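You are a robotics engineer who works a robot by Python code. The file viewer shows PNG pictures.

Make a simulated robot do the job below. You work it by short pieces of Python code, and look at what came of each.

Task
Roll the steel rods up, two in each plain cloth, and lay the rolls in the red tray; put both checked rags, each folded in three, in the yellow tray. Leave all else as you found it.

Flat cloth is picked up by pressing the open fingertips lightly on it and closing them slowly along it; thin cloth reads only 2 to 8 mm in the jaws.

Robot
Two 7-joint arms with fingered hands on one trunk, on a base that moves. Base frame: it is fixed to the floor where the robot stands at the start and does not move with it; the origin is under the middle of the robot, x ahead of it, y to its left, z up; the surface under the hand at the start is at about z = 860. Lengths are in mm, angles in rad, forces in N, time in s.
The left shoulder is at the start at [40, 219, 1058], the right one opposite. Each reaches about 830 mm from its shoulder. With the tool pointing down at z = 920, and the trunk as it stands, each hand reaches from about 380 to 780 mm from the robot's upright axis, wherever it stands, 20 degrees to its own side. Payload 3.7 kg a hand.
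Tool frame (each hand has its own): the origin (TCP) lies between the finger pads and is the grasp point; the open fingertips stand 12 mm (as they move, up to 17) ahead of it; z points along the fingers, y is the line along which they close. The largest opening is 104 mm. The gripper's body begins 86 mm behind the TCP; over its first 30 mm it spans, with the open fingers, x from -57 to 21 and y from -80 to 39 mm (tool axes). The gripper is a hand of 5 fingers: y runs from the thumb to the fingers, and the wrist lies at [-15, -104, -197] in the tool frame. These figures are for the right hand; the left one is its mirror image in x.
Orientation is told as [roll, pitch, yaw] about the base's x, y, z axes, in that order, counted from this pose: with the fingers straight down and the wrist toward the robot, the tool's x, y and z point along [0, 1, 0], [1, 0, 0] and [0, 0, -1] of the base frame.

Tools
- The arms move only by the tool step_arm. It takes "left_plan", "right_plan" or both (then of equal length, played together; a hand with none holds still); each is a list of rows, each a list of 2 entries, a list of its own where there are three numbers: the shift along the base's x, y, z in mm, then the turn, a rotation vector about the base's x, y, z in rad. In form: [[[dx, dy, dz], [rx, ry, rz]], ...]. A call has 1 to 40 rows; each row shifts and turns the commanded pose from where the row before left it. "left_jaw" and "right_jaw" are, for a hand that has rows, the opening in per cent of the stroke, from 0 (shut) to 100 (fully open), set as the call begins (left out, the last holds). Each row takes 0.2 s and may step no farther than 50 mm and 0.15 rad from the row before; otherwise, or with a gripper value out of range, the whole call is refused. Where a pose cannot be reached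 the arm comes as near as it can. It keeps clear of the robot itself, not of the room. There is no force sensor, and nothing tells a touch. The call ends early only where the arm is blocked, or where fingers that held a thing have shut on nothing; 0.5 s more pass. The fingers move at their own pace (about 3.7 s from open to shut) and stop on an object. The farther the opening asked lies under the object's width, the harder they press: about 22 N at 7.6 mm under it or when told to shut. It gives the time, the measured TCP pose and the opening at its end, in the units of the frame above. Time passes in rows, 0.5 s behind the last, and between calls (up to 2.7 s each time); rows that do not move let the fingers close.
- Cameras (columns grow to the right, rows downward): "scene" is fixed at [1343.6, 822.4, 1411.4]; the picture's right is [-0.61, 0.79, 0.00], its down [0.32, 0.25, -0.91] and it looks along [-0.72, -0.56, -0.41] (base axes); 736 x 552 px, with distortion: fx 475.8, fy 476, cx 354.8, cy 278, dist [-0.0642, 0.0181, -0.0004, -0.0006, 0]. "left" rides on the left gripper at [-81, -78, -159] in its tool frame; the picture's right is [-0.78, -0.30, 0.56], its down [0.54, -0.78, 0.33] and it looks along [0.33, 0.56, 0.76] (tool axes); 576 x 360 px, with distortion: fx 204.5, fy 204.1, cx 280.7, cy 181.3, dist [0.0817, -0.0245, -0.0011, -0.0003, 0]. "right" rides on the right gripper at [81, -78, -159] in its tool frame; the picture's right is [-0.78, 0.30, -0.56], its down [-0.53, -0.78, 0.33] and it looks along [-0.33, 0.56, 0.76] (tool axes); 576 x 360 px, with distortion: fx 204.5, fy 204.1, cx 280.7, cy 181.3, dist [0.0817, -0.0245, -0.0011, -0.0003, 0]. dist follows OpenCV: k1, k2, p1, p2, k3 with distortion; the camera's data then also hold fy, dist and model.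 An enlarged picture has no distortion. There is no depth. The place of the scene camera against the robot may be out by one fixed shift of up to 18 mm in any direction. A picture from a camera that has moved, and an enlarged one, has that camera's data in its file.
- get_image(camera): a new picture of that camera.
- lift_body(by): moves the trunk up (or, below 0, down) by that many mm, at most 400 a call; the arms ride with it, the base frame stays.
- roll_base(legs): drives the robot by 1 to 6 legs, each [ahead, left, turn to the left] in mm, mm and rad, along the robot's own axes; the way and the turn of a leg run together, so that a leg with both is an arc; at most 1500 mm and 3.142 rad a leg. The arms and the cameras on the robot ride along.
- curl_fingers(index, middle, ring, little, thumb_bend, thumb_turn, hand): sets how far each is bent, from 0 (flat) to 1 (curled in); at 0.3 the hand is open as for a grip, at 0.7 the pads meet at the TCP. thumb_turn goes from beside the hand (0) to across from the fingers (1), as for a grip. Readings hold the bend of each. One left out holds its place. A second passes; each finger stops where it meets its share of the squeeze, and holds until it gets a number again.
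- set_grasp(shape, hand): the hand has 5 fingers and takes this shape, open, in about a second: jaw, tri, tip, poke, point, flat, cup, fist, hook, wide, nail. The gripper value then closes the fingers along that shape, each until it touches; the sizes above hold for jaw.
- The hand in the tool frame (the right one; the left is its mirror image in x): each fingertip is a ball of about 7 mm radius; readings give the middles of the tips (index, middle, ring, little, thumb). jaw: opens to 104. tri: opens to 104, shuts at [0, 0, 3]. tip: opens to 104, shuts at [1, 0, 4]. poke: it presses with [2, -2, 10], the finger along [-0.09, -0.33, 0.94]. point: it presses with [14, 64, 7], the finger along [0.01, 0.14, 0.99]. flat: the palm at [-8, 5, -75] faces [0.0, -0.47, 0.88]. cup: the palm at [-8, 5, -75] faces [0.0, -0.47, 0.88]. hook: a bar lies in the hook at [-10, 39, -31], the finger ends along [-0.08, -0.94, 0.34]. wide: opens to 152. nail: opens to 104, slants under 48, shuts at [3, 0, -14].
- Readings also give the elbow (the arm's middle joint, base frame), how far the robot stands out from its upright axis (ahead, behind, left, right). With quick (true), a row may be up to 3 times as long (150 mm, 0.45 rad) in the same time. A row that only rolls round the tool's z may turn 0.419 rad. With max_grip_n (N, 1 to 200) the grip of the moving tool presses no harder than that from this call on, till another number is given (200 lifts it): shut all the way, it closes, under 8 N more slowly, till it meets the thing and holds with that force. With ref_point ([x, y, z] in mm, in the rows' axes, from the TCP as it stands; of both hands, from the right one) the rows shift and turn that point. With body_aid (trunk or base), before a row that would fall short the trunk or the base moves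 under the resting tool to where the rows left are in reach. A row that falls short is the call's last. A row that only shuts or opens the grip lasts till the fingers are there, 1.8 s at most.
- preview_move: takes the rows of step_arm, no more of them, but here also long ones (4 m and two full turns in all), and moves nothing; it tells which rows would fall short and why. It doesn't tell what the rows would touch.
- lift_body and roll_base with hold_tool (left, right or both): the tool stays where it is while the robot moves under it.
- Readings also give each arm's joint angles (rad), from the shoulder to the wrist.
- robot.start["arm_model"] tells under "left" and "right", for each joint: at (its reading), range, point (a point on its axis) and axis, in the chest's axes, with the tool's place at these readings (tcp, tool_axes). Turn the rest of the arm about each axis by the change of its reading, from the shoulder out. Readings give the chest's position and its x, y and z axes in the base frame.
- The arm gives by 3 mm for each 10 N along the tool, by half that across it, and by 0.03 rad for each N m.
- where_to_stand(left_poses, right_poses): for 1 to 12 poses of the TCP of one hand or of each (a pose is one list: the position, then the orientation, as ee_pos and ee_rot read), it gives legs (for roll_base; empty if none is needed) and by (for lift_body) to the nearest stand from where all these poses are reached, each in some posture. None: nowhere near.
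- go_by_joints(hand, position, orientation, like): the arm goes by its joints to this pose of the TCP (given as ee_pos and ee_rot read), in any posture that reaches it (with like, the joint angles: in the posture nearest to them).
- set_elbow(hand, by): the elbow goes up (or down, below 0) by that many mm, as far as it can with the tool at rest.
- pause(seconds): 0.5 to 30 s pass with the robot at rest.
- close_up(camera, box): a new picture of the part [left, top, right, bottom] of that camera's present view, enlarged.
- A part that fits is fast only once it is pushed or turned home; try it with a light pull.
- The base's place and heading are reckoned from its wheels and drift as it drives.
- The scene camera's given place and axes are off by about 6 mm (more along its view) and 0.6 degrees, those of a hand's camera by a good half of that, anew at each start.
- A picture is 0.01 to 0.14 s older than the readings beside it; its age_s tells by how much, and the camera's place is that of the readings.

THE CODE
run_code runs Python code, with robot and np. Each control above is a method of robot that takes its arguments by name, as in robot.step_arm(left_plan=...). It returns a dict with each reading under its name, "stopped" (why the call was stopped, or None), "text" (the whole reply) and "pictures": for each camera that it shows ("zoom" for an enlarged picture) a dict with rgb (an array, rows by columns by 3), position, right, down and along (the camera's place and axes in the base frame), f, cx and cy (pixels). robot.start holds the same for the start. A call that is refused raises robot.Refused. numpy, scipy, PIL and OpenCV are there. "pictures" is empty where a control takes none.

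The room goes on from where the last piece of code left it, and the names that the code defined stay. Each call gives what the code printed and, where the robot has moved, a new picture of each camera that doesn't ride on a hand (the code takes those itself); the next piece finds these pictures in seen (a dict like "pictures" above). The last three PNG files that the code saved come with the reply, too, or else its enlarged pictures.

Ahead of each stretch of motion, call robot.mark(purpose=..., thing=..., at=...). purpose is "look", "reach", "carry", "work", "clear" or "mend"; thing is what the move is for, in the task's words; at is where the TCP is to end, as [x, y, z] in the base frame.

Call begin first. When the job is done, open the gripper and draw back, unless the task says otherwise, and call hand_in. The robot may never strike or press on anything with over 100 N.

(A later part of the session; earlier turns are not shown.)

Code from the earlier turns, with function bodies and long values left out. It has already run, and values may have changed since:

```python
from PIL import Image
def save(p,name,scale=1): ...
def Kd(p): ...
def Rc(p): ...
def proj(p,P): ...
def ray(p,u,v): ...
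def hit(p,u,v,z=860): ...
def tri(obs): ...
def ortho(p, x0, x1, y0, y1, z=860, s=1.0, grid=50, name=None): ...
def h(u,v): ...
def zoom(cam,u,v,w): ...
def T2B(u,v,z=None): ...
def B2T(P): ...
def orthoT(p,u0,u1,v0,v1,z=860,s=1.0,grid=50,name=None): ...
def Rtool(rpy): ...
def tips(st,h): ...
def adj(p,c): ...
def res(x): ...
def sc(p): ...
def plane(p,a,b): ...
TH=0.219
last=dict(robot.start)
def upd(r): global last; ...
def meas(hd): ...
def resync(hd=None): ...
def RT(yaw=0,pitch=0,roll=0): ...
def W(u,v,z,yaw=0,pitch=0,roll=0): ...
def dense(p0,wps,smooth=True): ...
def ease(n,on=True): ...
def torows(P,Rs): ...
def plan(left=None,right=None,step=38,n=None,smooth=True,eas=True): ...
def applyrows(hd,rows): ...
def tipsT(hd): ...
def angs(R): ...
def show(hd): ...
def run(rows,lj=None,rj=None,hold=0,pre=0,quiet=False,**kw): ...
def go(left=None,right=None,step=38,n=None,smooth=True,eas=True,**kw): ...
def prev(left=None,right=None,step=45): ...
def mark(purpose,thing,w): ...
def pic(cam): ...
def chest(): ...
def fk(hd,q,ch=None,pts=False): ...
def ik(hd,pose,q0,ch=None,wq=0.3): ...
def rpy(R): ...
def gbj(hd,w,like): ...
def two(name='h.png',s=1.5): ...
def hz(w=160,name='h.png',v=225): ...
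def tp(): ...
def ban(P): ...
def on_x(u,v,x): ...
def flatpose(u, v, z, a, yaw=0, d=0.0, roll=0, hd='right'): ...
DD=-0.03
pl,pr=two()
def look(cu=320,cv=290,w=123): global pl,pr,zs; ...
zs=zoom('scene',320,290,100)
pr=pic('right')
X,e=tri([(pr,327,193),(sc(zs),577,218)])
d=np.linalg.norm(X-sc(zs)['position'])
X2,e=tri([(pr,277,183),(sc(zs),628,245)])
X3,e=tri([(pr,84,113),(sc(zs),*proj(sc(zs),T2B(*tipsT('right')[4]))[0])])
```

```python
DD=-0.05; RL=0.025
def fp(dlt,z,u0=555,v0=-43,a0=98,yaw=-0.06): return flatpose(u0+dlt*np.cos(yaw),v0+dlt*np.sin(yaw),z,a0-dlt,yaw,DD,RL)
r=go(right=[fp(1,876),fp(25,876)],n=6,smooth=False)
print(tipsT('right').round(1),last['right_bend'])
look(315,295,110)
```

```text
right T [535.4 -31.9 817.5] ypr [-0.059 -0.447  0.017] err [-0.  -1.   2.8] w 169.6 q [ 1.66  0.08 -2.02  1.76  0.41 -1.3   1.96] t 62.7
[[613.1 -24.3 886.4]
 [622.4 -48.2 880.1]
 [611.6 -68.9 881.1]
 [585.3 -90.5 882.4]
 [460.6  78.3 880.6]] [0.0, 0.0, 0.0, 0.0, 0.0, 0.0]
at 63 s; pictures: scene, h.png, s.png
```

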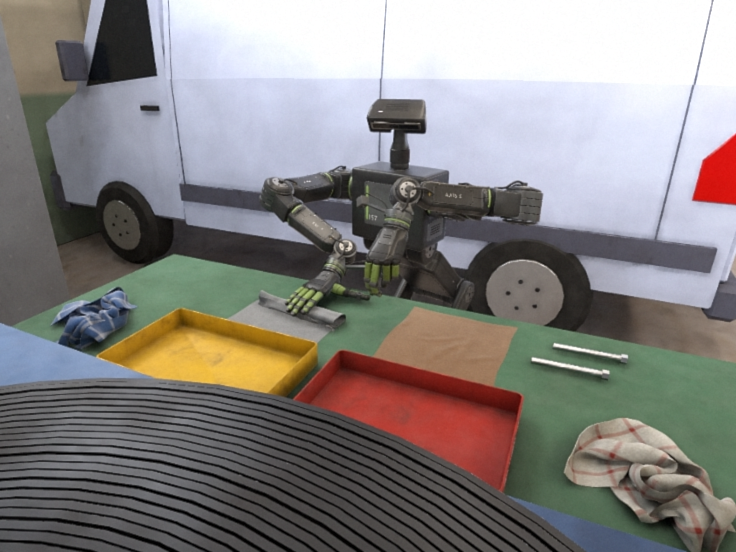

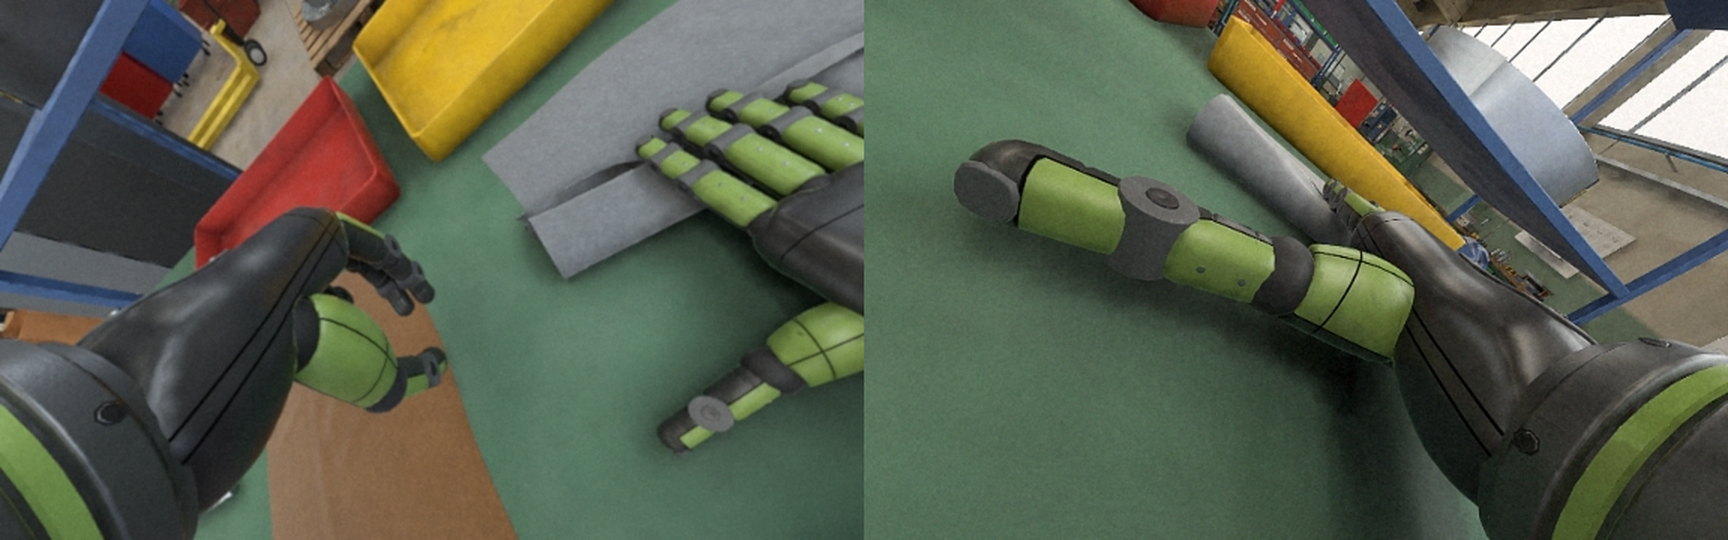

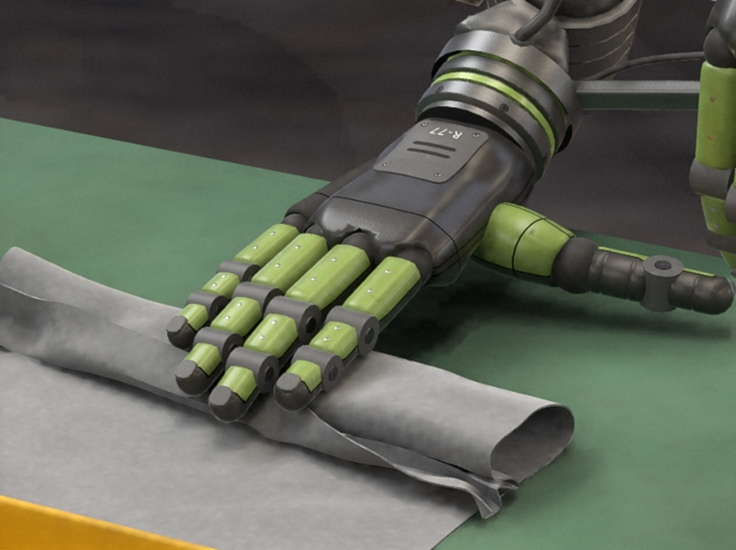

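```python
r=go(right=[fp(60,877.5)],n=8,smooth=False)
print(tipsT('right').round(1),last['right_bend'])
look(305,300,120)
orthoT(pl,500,760,-200,120,z=878,s=3,grid=20,name='o.png')
```

```text
right T [604.8 -35.3 810.5] ypr [-0.06  -0.438  0.023] err [-0.2 -0.8  0.7] w 169.6 q [ 1.64  0.03 -2.03  1.47  0.46 -1.07  1.87] t 64.8
[[683.1 -28.1 878.8]
 [692.4 -51.9 872.2]
 [681.6 -72.7 873.2]
 [654.2 -94.4 874.5]
 [530.4  74.3 874.9]] [0.0, 0.0, 0.0, 0.01, 0.0, 0.0]
at 65 s; pictures: scene, h.png, s.png, o.png
```

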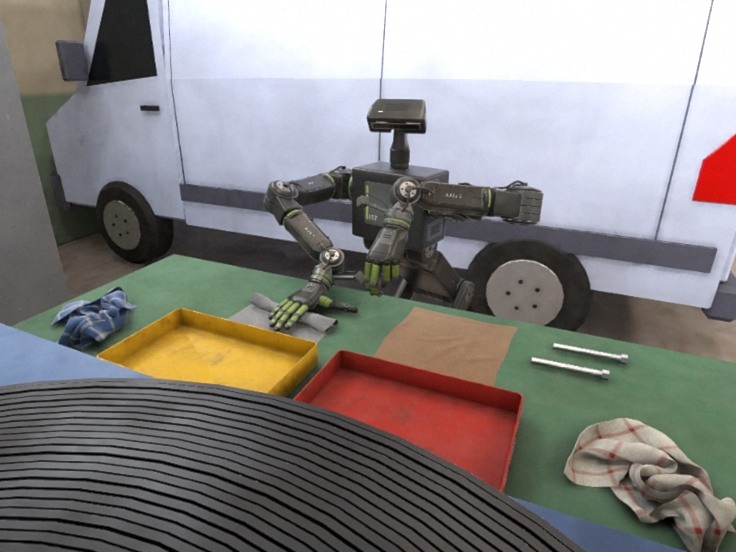

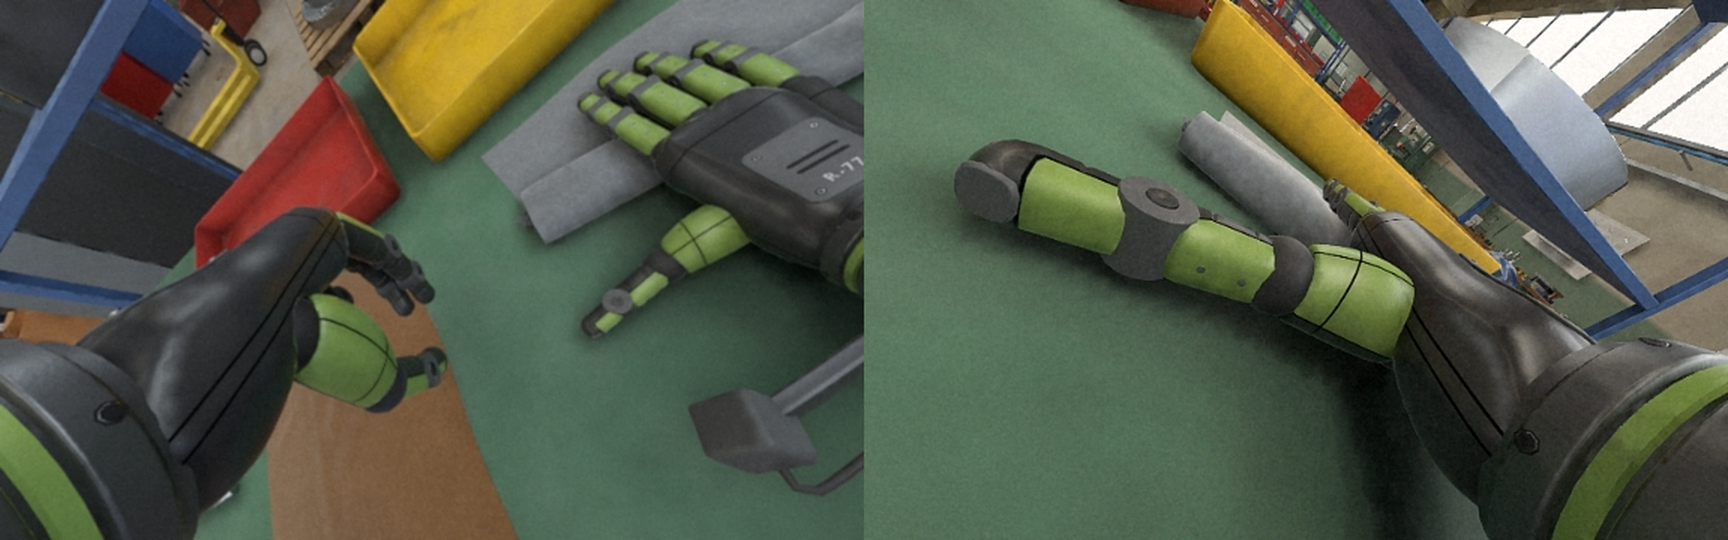

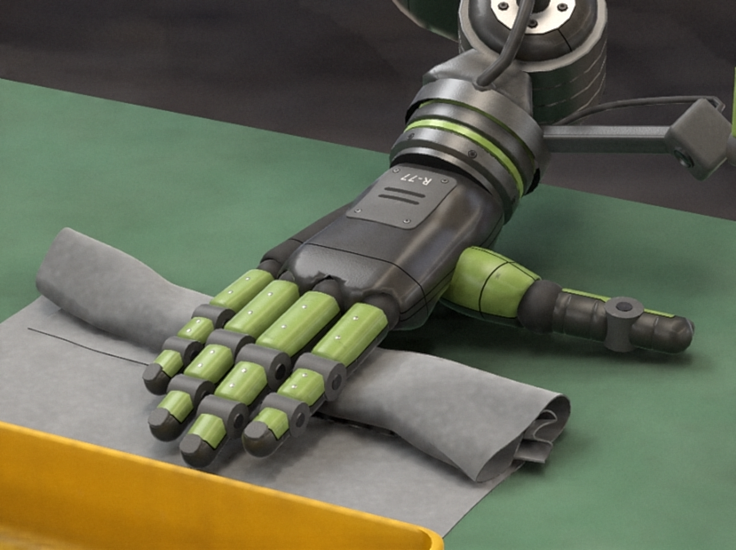

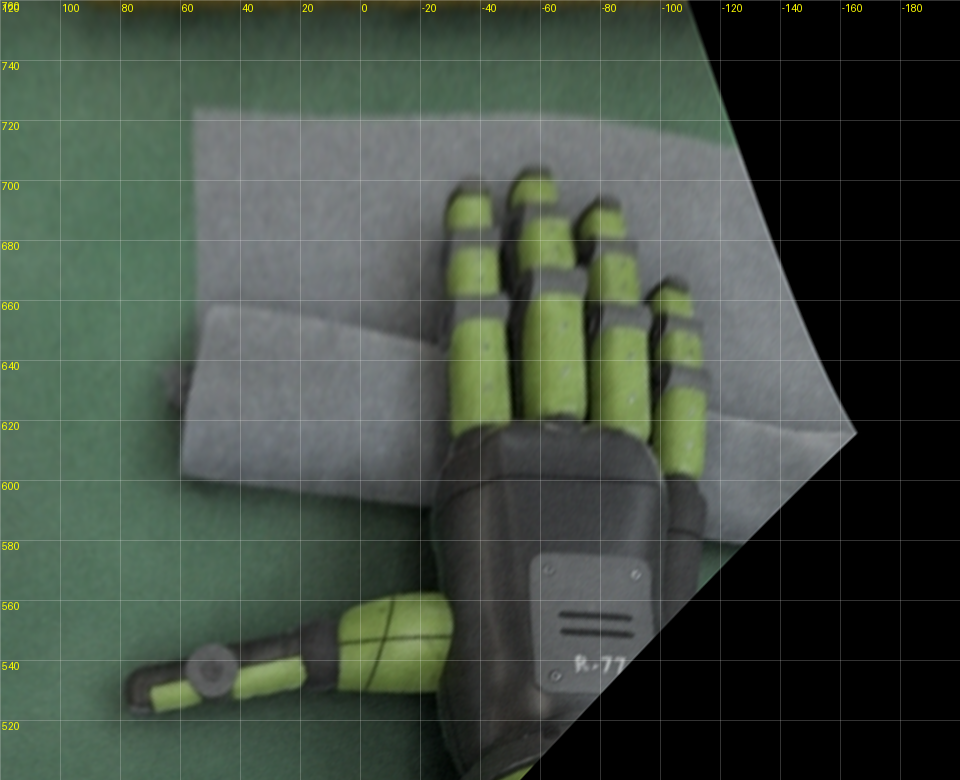

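```python
DD=-0.025; RL=0.045
def fq(u,v,z,a,yaw): return flatpose(u,v,z,a,yaw,DD,RL)
mark('work','plain cloth',fq(667,-50,876,46,-0.05))
r=go(right=[fq(615,-47,897,39,-0.07),fq(615,-46,903,70,-0.10),fq(615,-46,895,97,-0.12),fq(615,-46,877,98,-0.12)],step=18)
print(tipsT('right').round(1),last['right_bend'])
look(305,300,120)
orthoT(pl,500,760,-200,120,z=878,s=3,grid=20,name='o.png')
```

```text
right T [547.5 -27.4 820.2] ypr [-0.119 -0.471  0.04 ] err [-0.5 -0.5  1.4] w 169.6 q [ 1.67  0.04 -2.03  1.71  0.42 -1.32  2.01] t 66.7
[[623.7 -25.  891.2]
 [632.  -49.2 884.6]
 [620.4 -70.5 886.1]
 [592.6 -89.1 883.1]
 [476.6  85.2 883.5]] [0.0, 0.0, 0.0, 0.02, 0.0, 0.0]
at 67 s; pictures: scene, h.png, s.png, o.png
```

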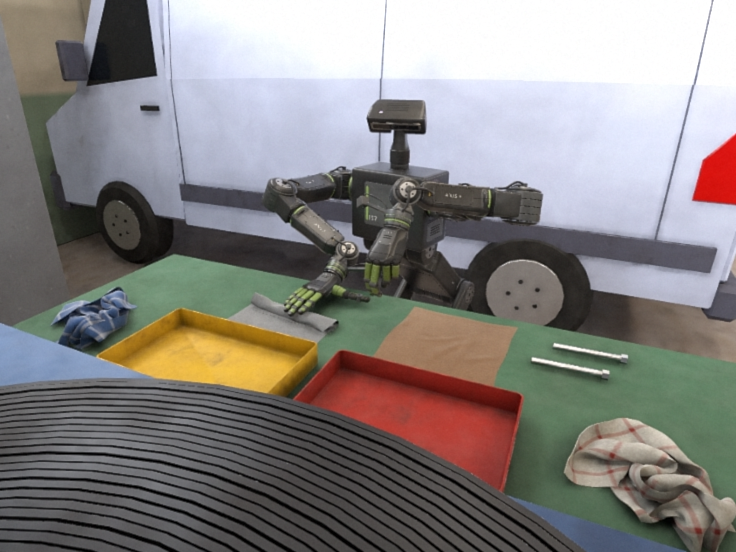

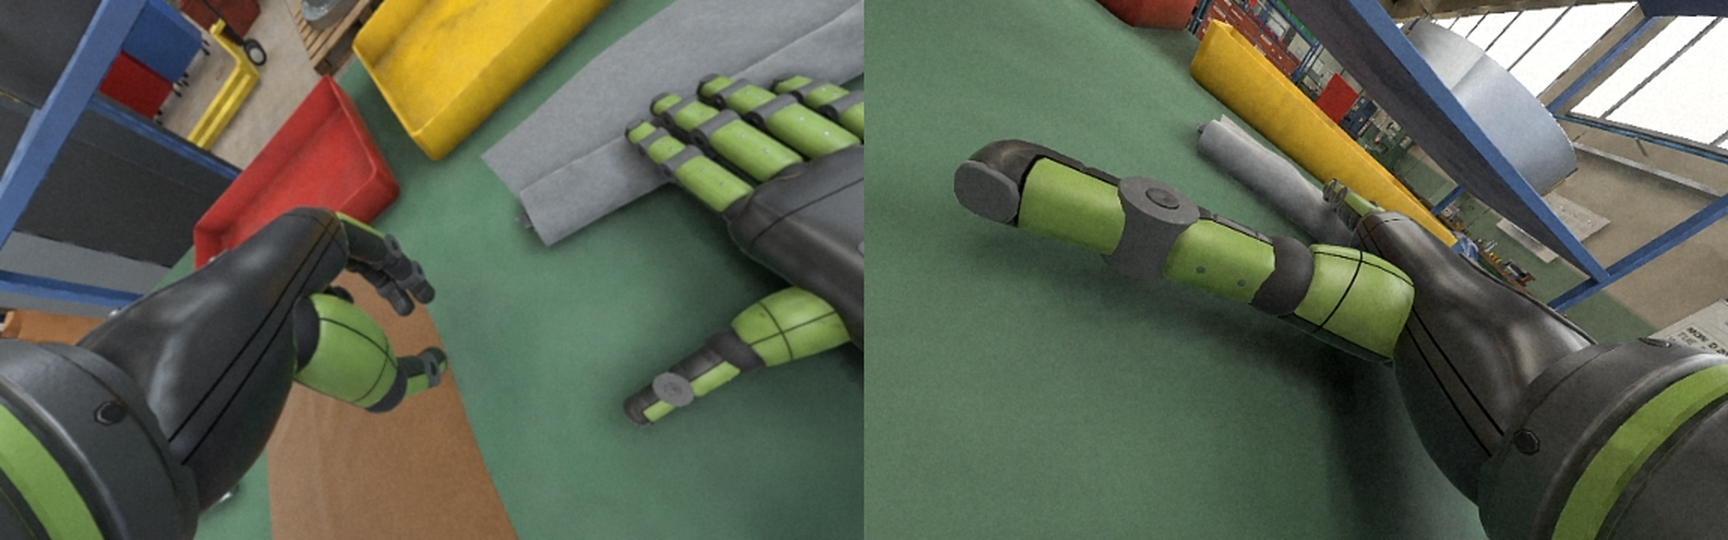

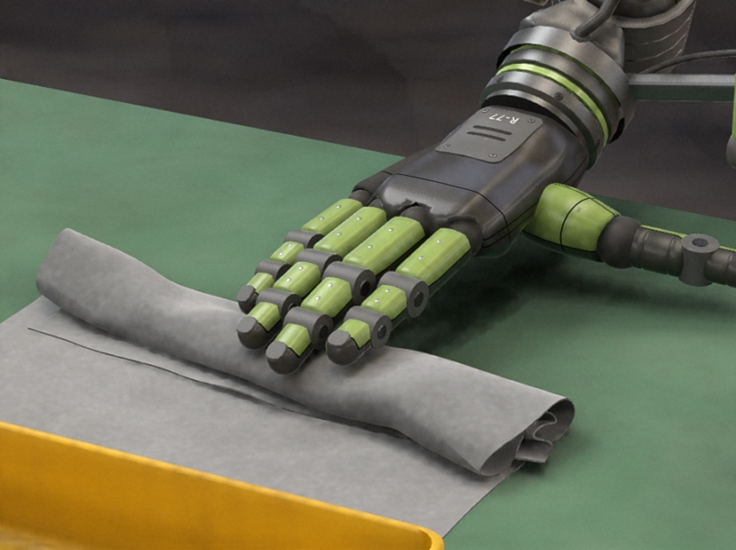

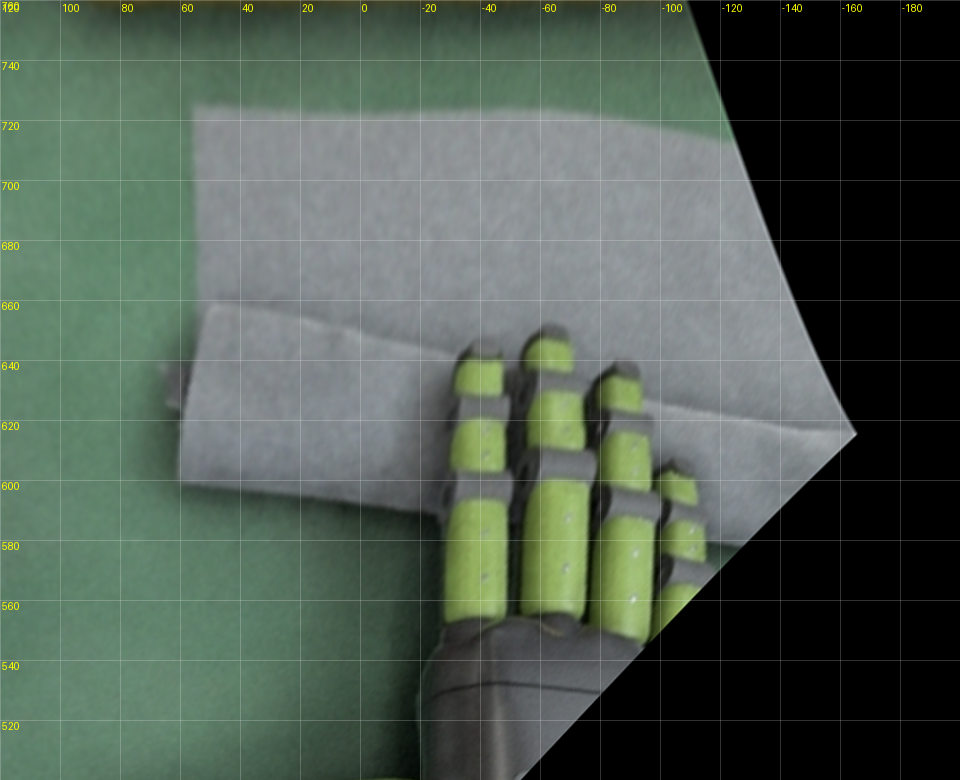

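```python
r=go(right=[fq(616,-46,875,97,-0.12),fq(671,-51,875.5,42,-0.05)],n=12,smooth=False)
print(tipsT('right').round(1),last['right_bend'])
look(295,305,120)
orthoT(pl,520,780,-200,120,z=878,s=3,grid=20,name='o.png')
```

```text
right T [658.2 -38.5 810.1] ypr [-0.053 -0.471  0.04 ] err [-0.5 -0.6  1.7] w 169.6 q [ 1.58 -0.02 -2.02  1.22  0.44 -0.9   1.79] t 69.5
[[734.  -31.1 881.1]
 [743.9 -54.7 874.5]
 [733.4 -76.8 875.2]
 [706.4 -97.  875.8]
 [580.   69.2 873.4]] [0.0, 0.0, 0.0, 0.0, 0.0, 0.0]
at 70 s; pictures: scene, h.png, s.png, o.png
```

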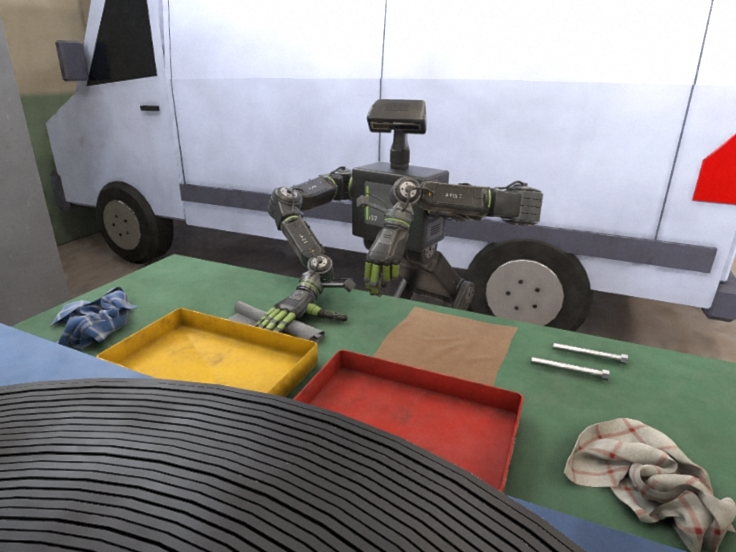

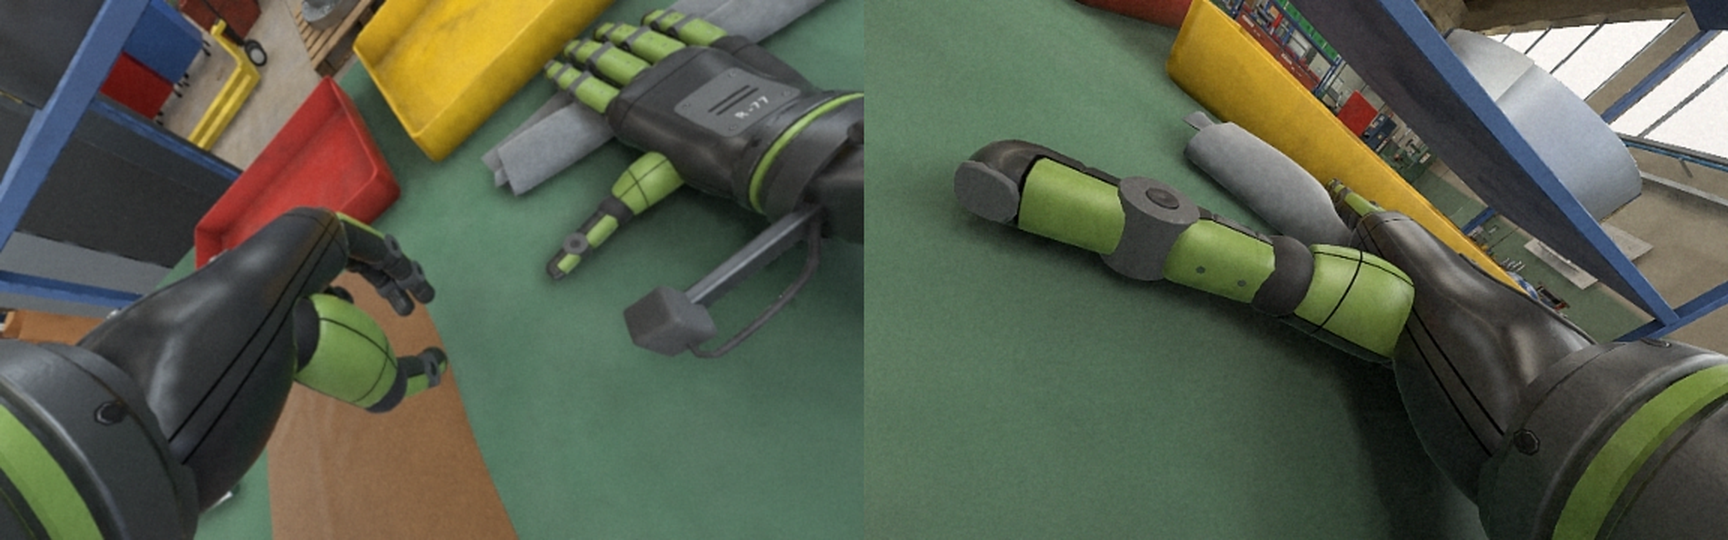

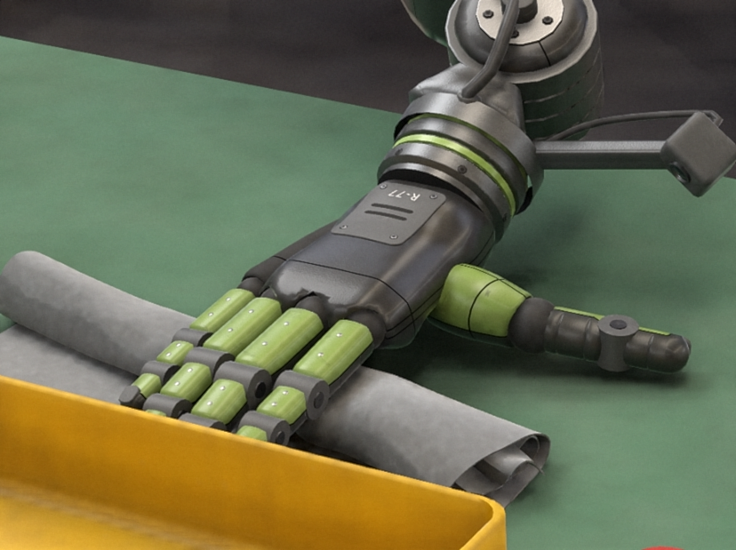

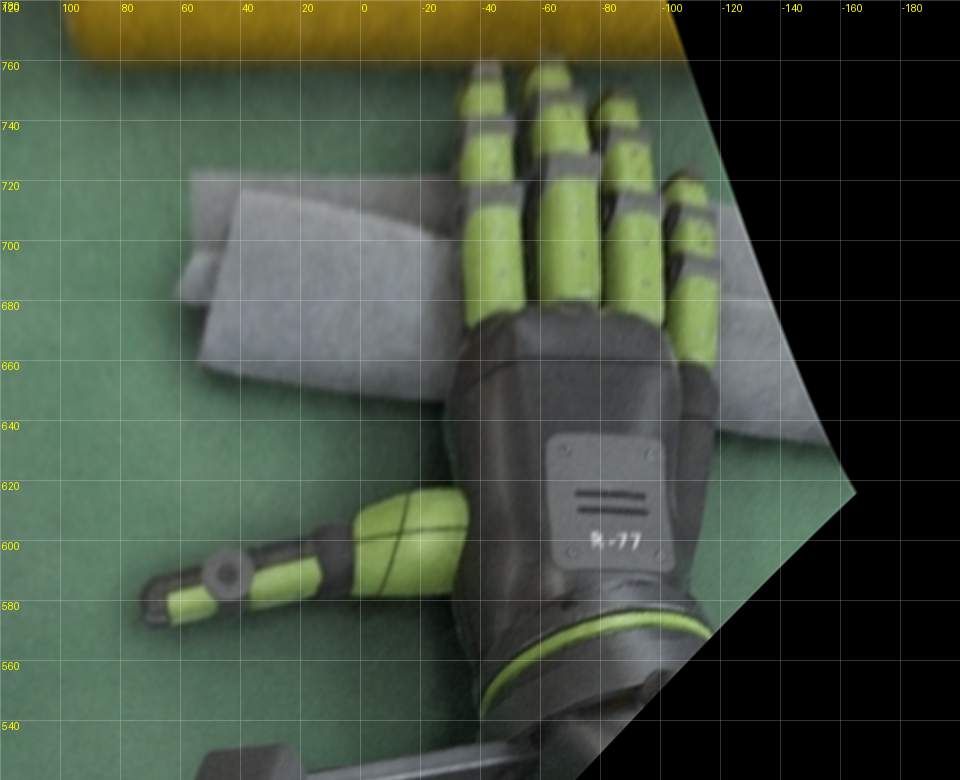

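```python
mark('work','plain cloth',fq(703,-56,876,70,-0.04))
r=go(right=[fq(670,-51,898,43,-0.06),fq(668,-51,904,75,-0.09),fq(668,-51,896,102,-0.11),fq(668,-51,876.5,103,-0.11)],step=18)
r=go(right=[fq(669,-51,876,102,-0.11),fq(702,-54,876,69,-0.04)],n=8,smooth=False)
print(tipsT('right').round(1),last['right_bend'])
look(290,308,120)
orthoT(pl,520,780,-200,120,z=878,s=3,grid=20,name='o.png')
```

```text
right T [595.1 -33.  820.8] ypr [-0.107 -0.466  0.042] err [-0.7 -0.8  1.7] w 169.6 q [ 1.63  0.04 -1.99  1.52  0.42 -1.17  1.89] t 71.8
right T [661.9 -42.1 816.1] ypr [-0.041 -0.471  0.04 ] err [-0.7 -1.4  2.9] w 169.6 q [ 1.6  -0.02 -2.02  1.21  0.45 -0.87  1.78] t 73.6
[[ 737.6  -33.8  887.1]
 [ 746.8  -56.1  881.4]
 [ 737.2  -79.7  880.7]
 [ 711.7 -100.9  881.1]
 [ 582.4   64.7  879.4]] [0.0, 0.0, 0.0, 0.0, 0.0, 0.0]
at 74 s; pictures: scene, h.png, s.png, o.png
```

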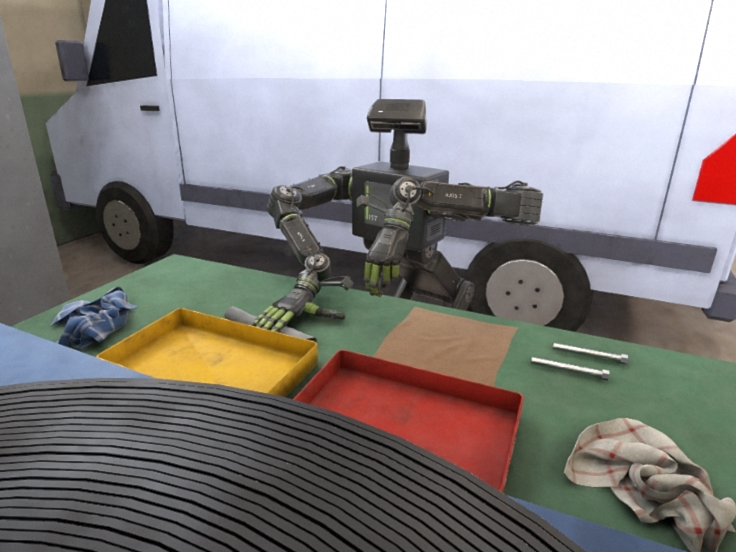

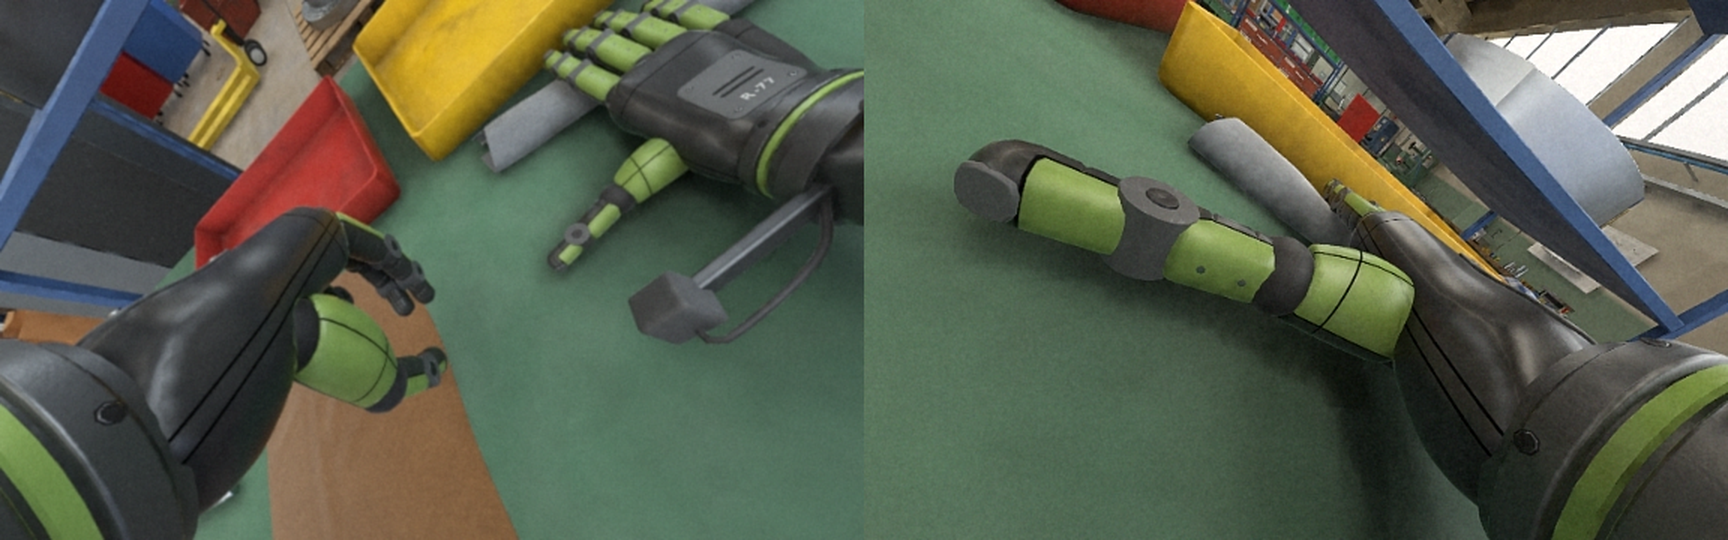

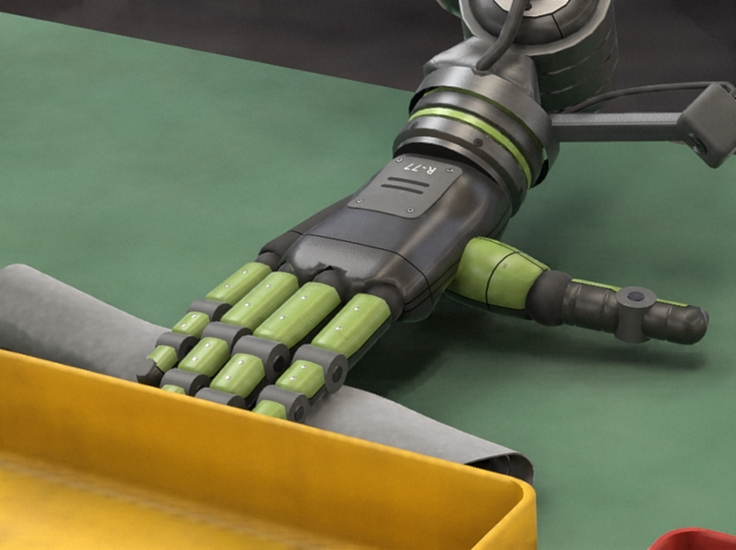

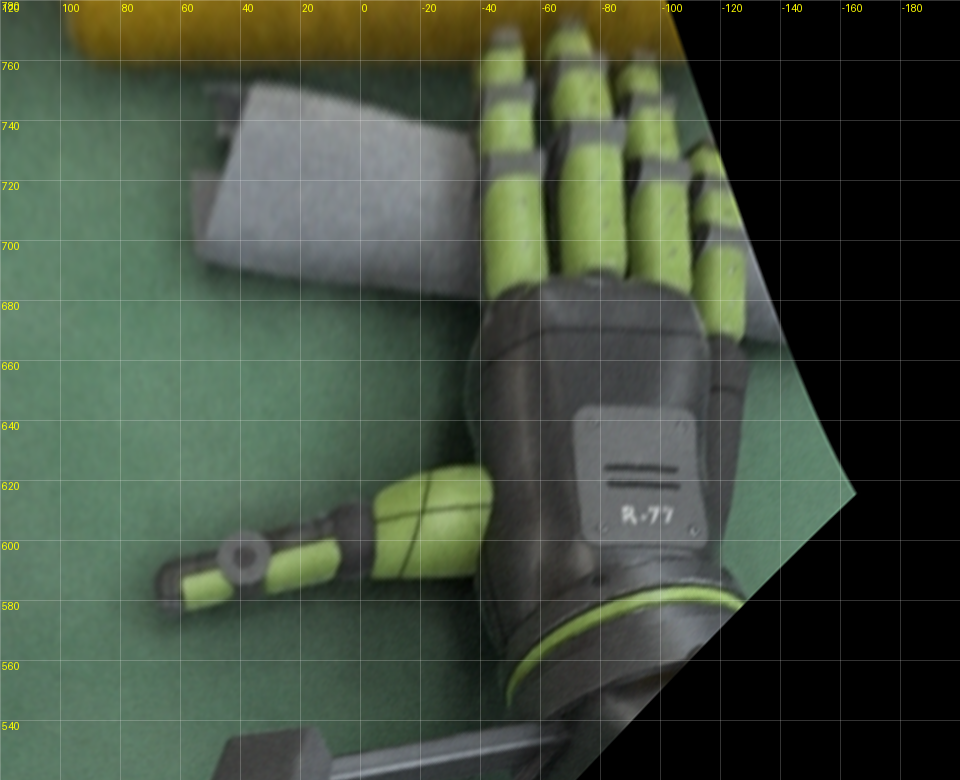

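```python
wr=(np.array([480.,-175,960]),Rtool([0,0,0.03]))
mark('clear','plain cloth',wr)
r=go(right=[fq(697,-56,905,69,-0.04),W(590,-110,885,-0.08,-0.3),W(490,-230,945,-0.17,-0.08),wr],step=36)
upd(robot.set_grasp(shape='tri',hand='right'))
look(280,310,130)
i1=orthoT(pl,600,800,-80,100,z=878,s=3,grid=20); i2=orthoT(pr,600,800,-260,80,z=878,s=3,grid=20)
Image.fromarray(np.hstack([np.array(i1),np.array(i2)])).save('o.png')
```

```text
right T [ 429.2 -275.7  961. ] ypr [-0.189  0.005  0.002] err [-1.3 -0.6  1. ] w 169.6 q [ 2.18  0.86 -1.96  2.06  1.36 -1.2   1.22] t 77.0
at 78 s; pictures: scene, h.png, s.png, o.png
```

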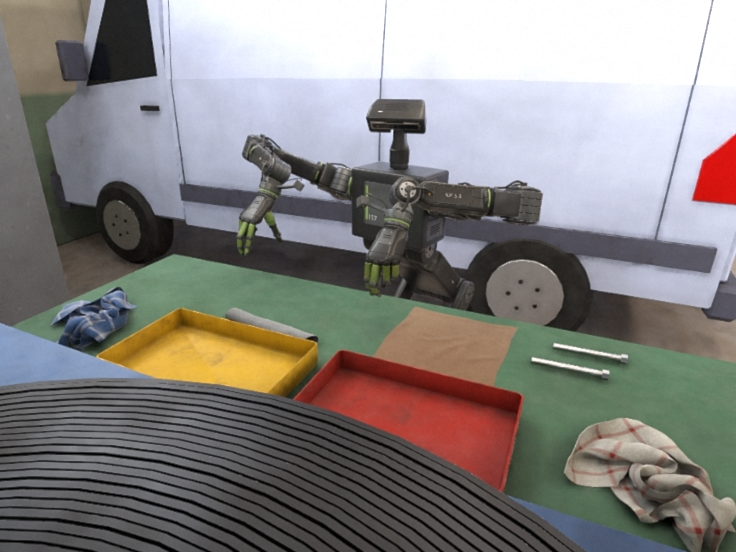

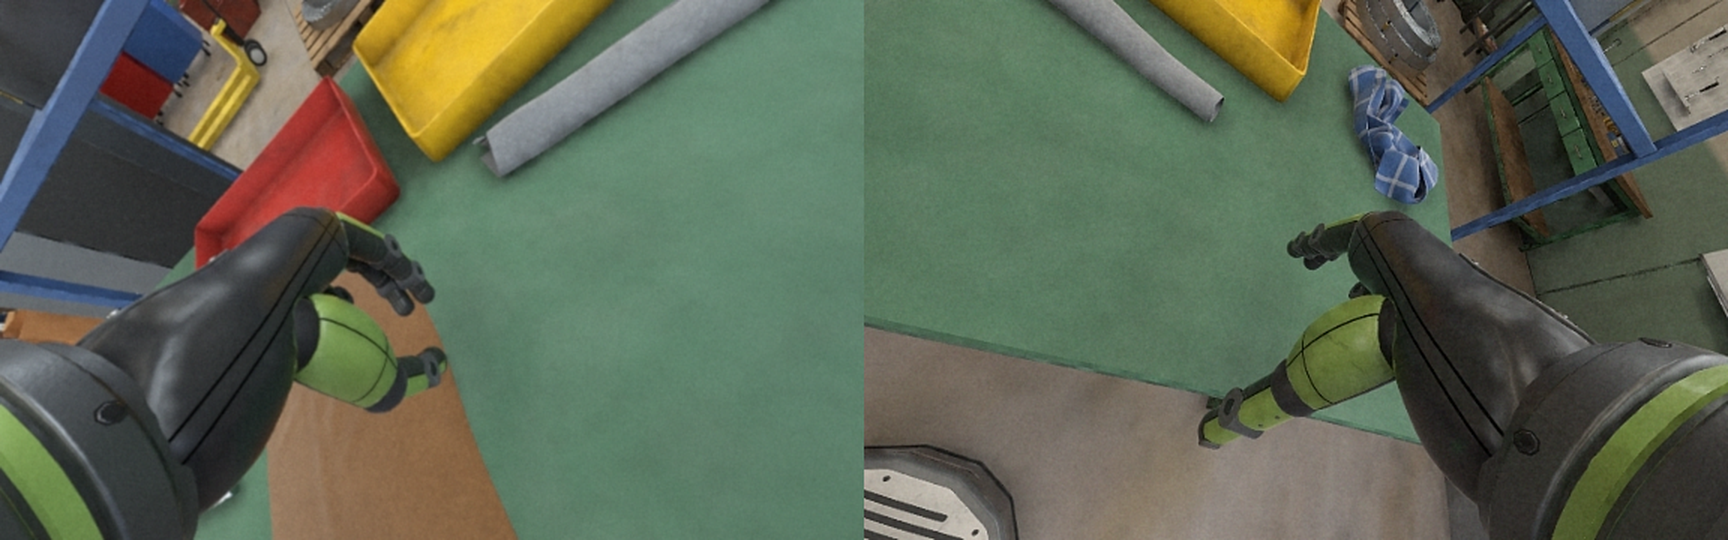

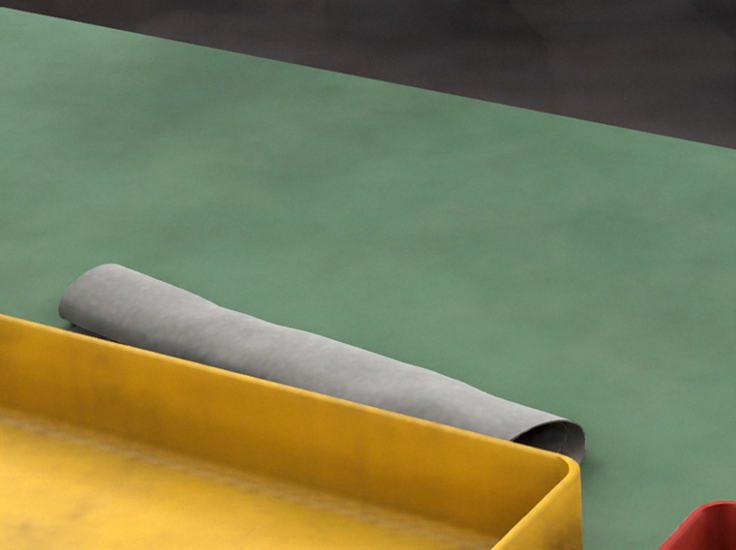

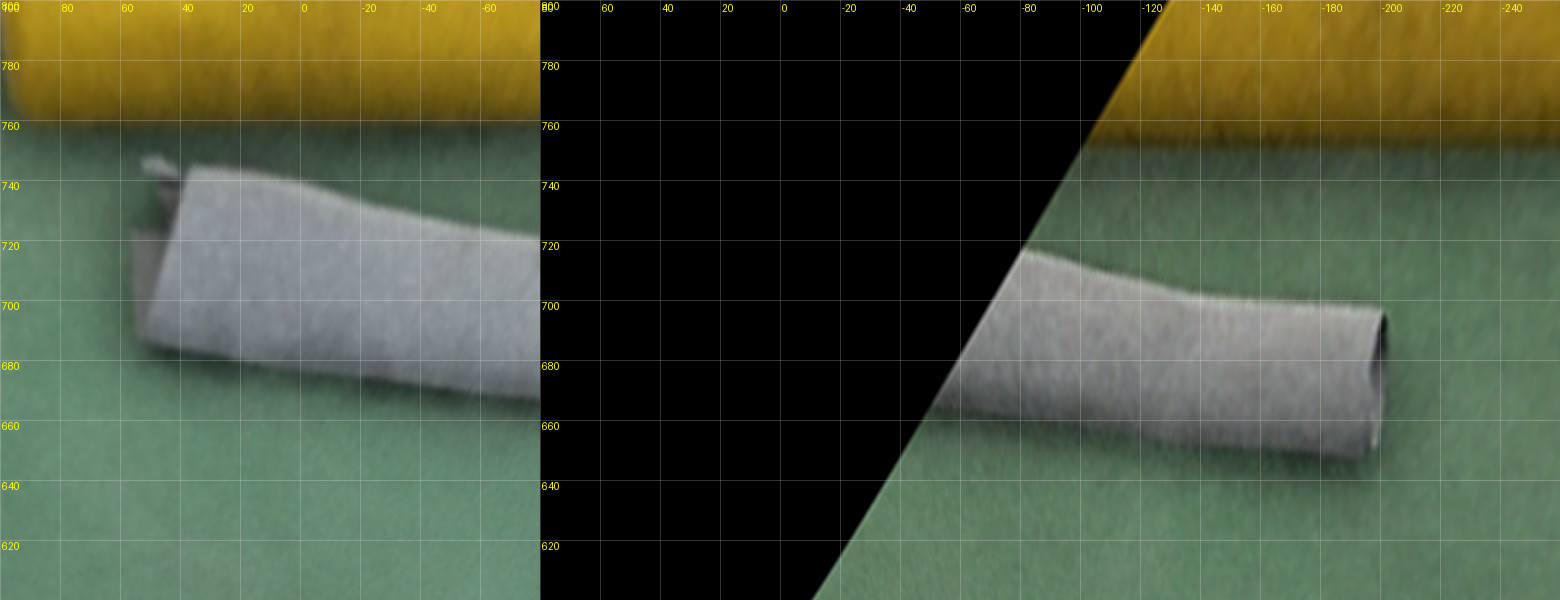

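```python
def drive(u,v,hd=None,**kw):
    x,y,th=last['robot x, y, heading']; tgt=T2B(u,v); dth=(TH if hd is None else hd)-th
    d=tgt-np.array([x,y]); a=th+dth/2; k=np.sinc(dth/2/np.pi)
    leg=[float((np.cos(a)*d[0]+np.sin(a)*d[1])/k),float((-np.sin(a)*d[0]+np.cos(a)*d[1])/k),float(dth)]
    r=upd(robot.roll_base(legs=[leg],**kw)); resync()
    x,y,th=last['robot x, y, heading']; print('leg',np.round(leg,3),'at',B2T([x,y]).round(1),round(th-TH,4),r['stopped'],last['stands out'])
    show('left');show('right'); return r
mark('reach','steel rod',W(569,589,876))
r=drive(0,340)
look(520,345,250)
orthoT(pl,380,700,300,760,z=872,s=2.5,grid=20,name='o.png')
```

```text
leg [-37.405 341.35    0.22 ] at [  1.5 344.7] 0.01 None [580.0, 400.0, 550.0, 520.0]
left T [511.6 617.6 965.4] ypr [ 0.17   0.052 -0.004] err [0. 0. 0.] w 28.2 q [ 1.99  1.   -1.74  1.87  1.33 -1.37  1.04] t 80.7
right T [481.9 174.1 961.8] ypr [ 0.043  0.    -0.002] err [0. 0. 0.] w 100.1 q [ 2.18  0.86 -1.96  2.06  1.35 -1.2   1.22] t 80.7
at 81 s; pictures: scene, h.png, s.png, o.png
```

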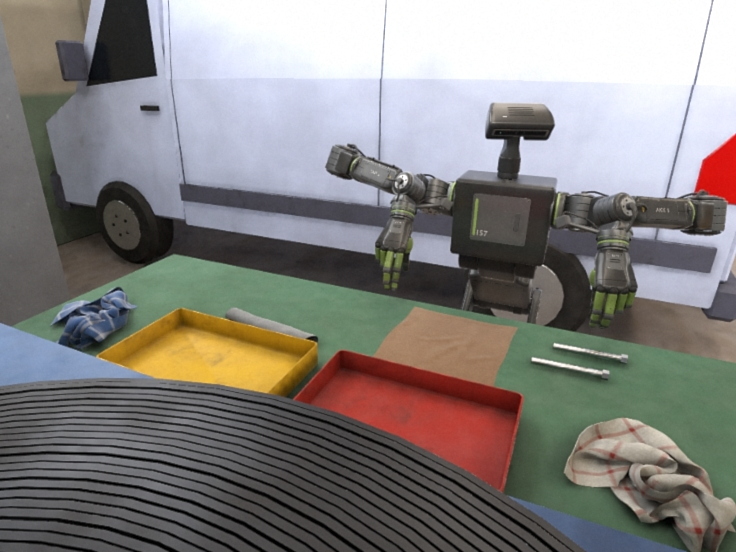

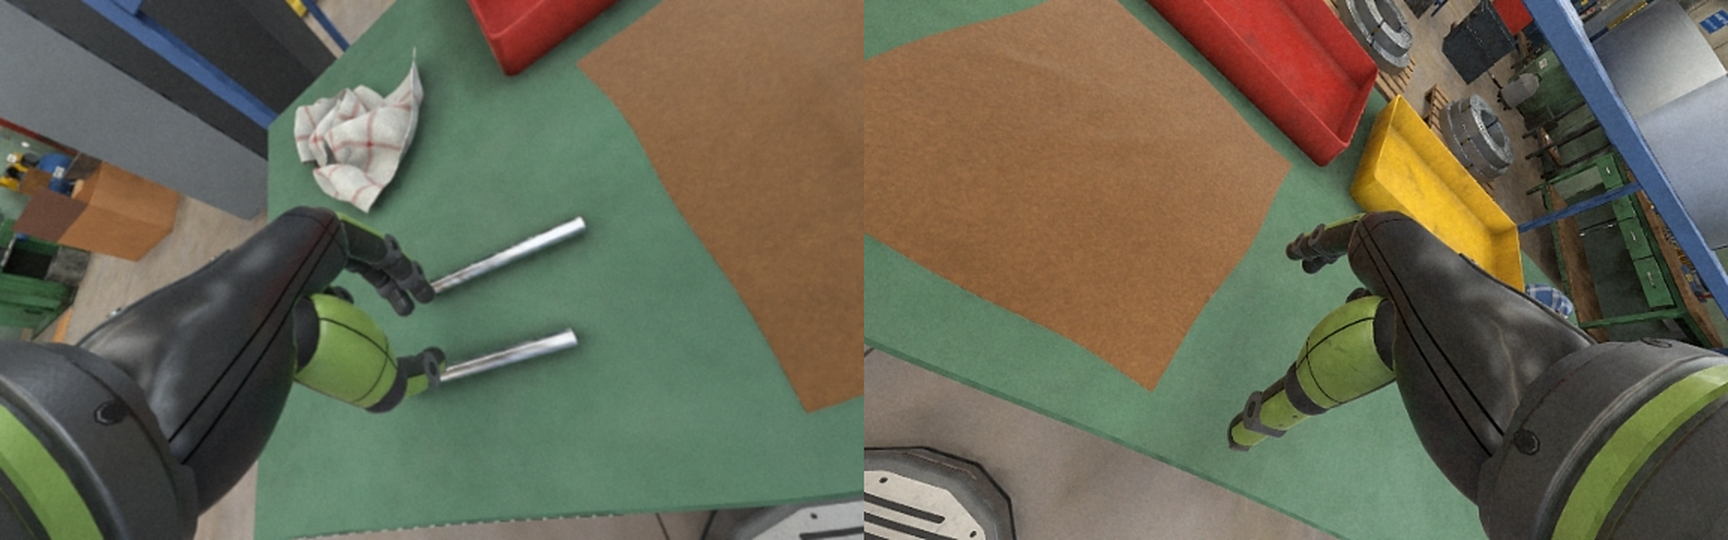

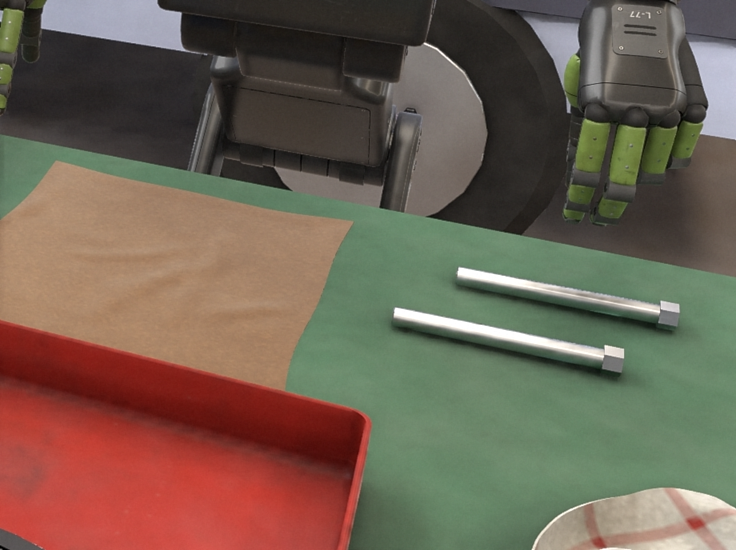

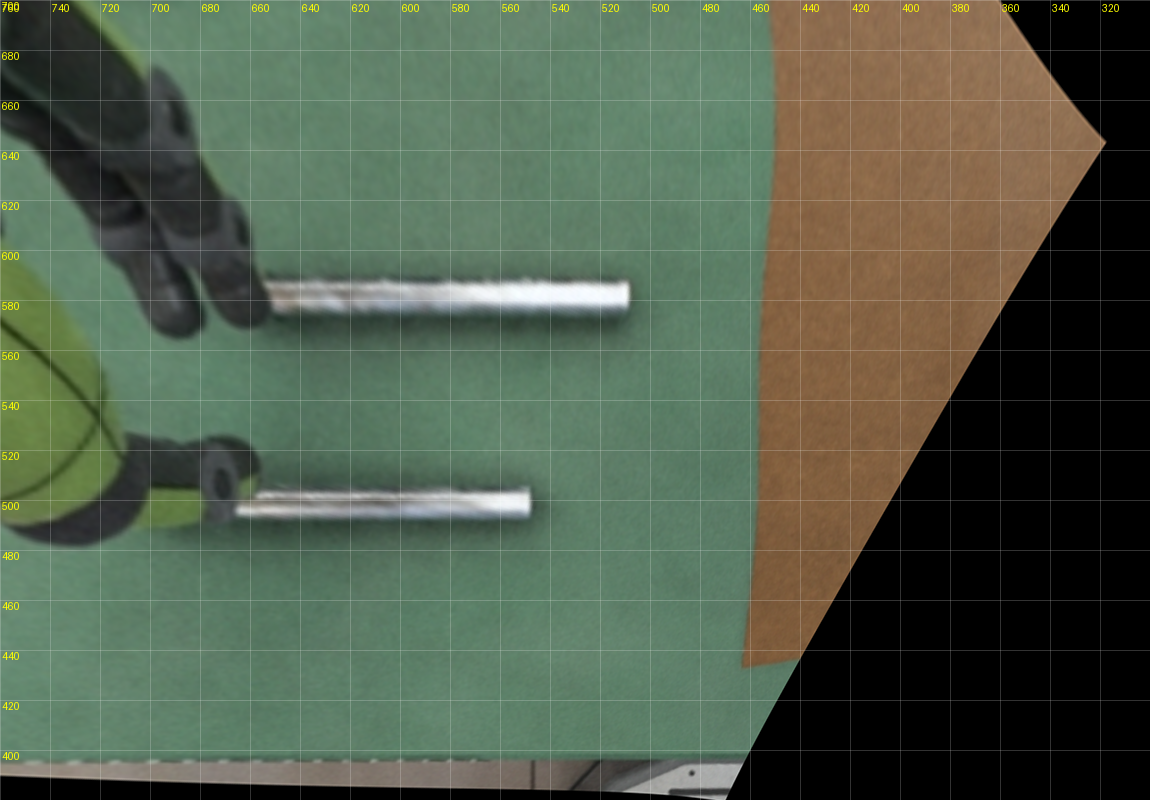

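```python
orthoT(pr,380,800,140,500,z=865.5,s=2,grid=20,name='o.png')
mark('reach','steel rod',W(580.5,591,875.5))
r=go(left=[W(560,598,930,0.05,0.0),W(580.5,591,900,0.0),W(580.5,591,875.5,0.0)],step=22,lj=30)
print(tipsT('left').round(1)[[0,1,4]])
zl=zoom('left',300,215,200); save(zl,'l.png',1.5)
```

```text
left T [580.6 590.1 876.4] ypr [ 0.001 -0.005 -0.002] err [ 0.1 -0.9  0.9] w 32.1 q [ 1.77  0.87 -1.79  1.68  1.18 -1.05  0.94] t 82.4
[[602.3 581.  872.6]
 [602.6 599.2 871.8]
 [556.6 589.8 872.5]]
at 82 s; pictures: scene, o.png, l.png
```

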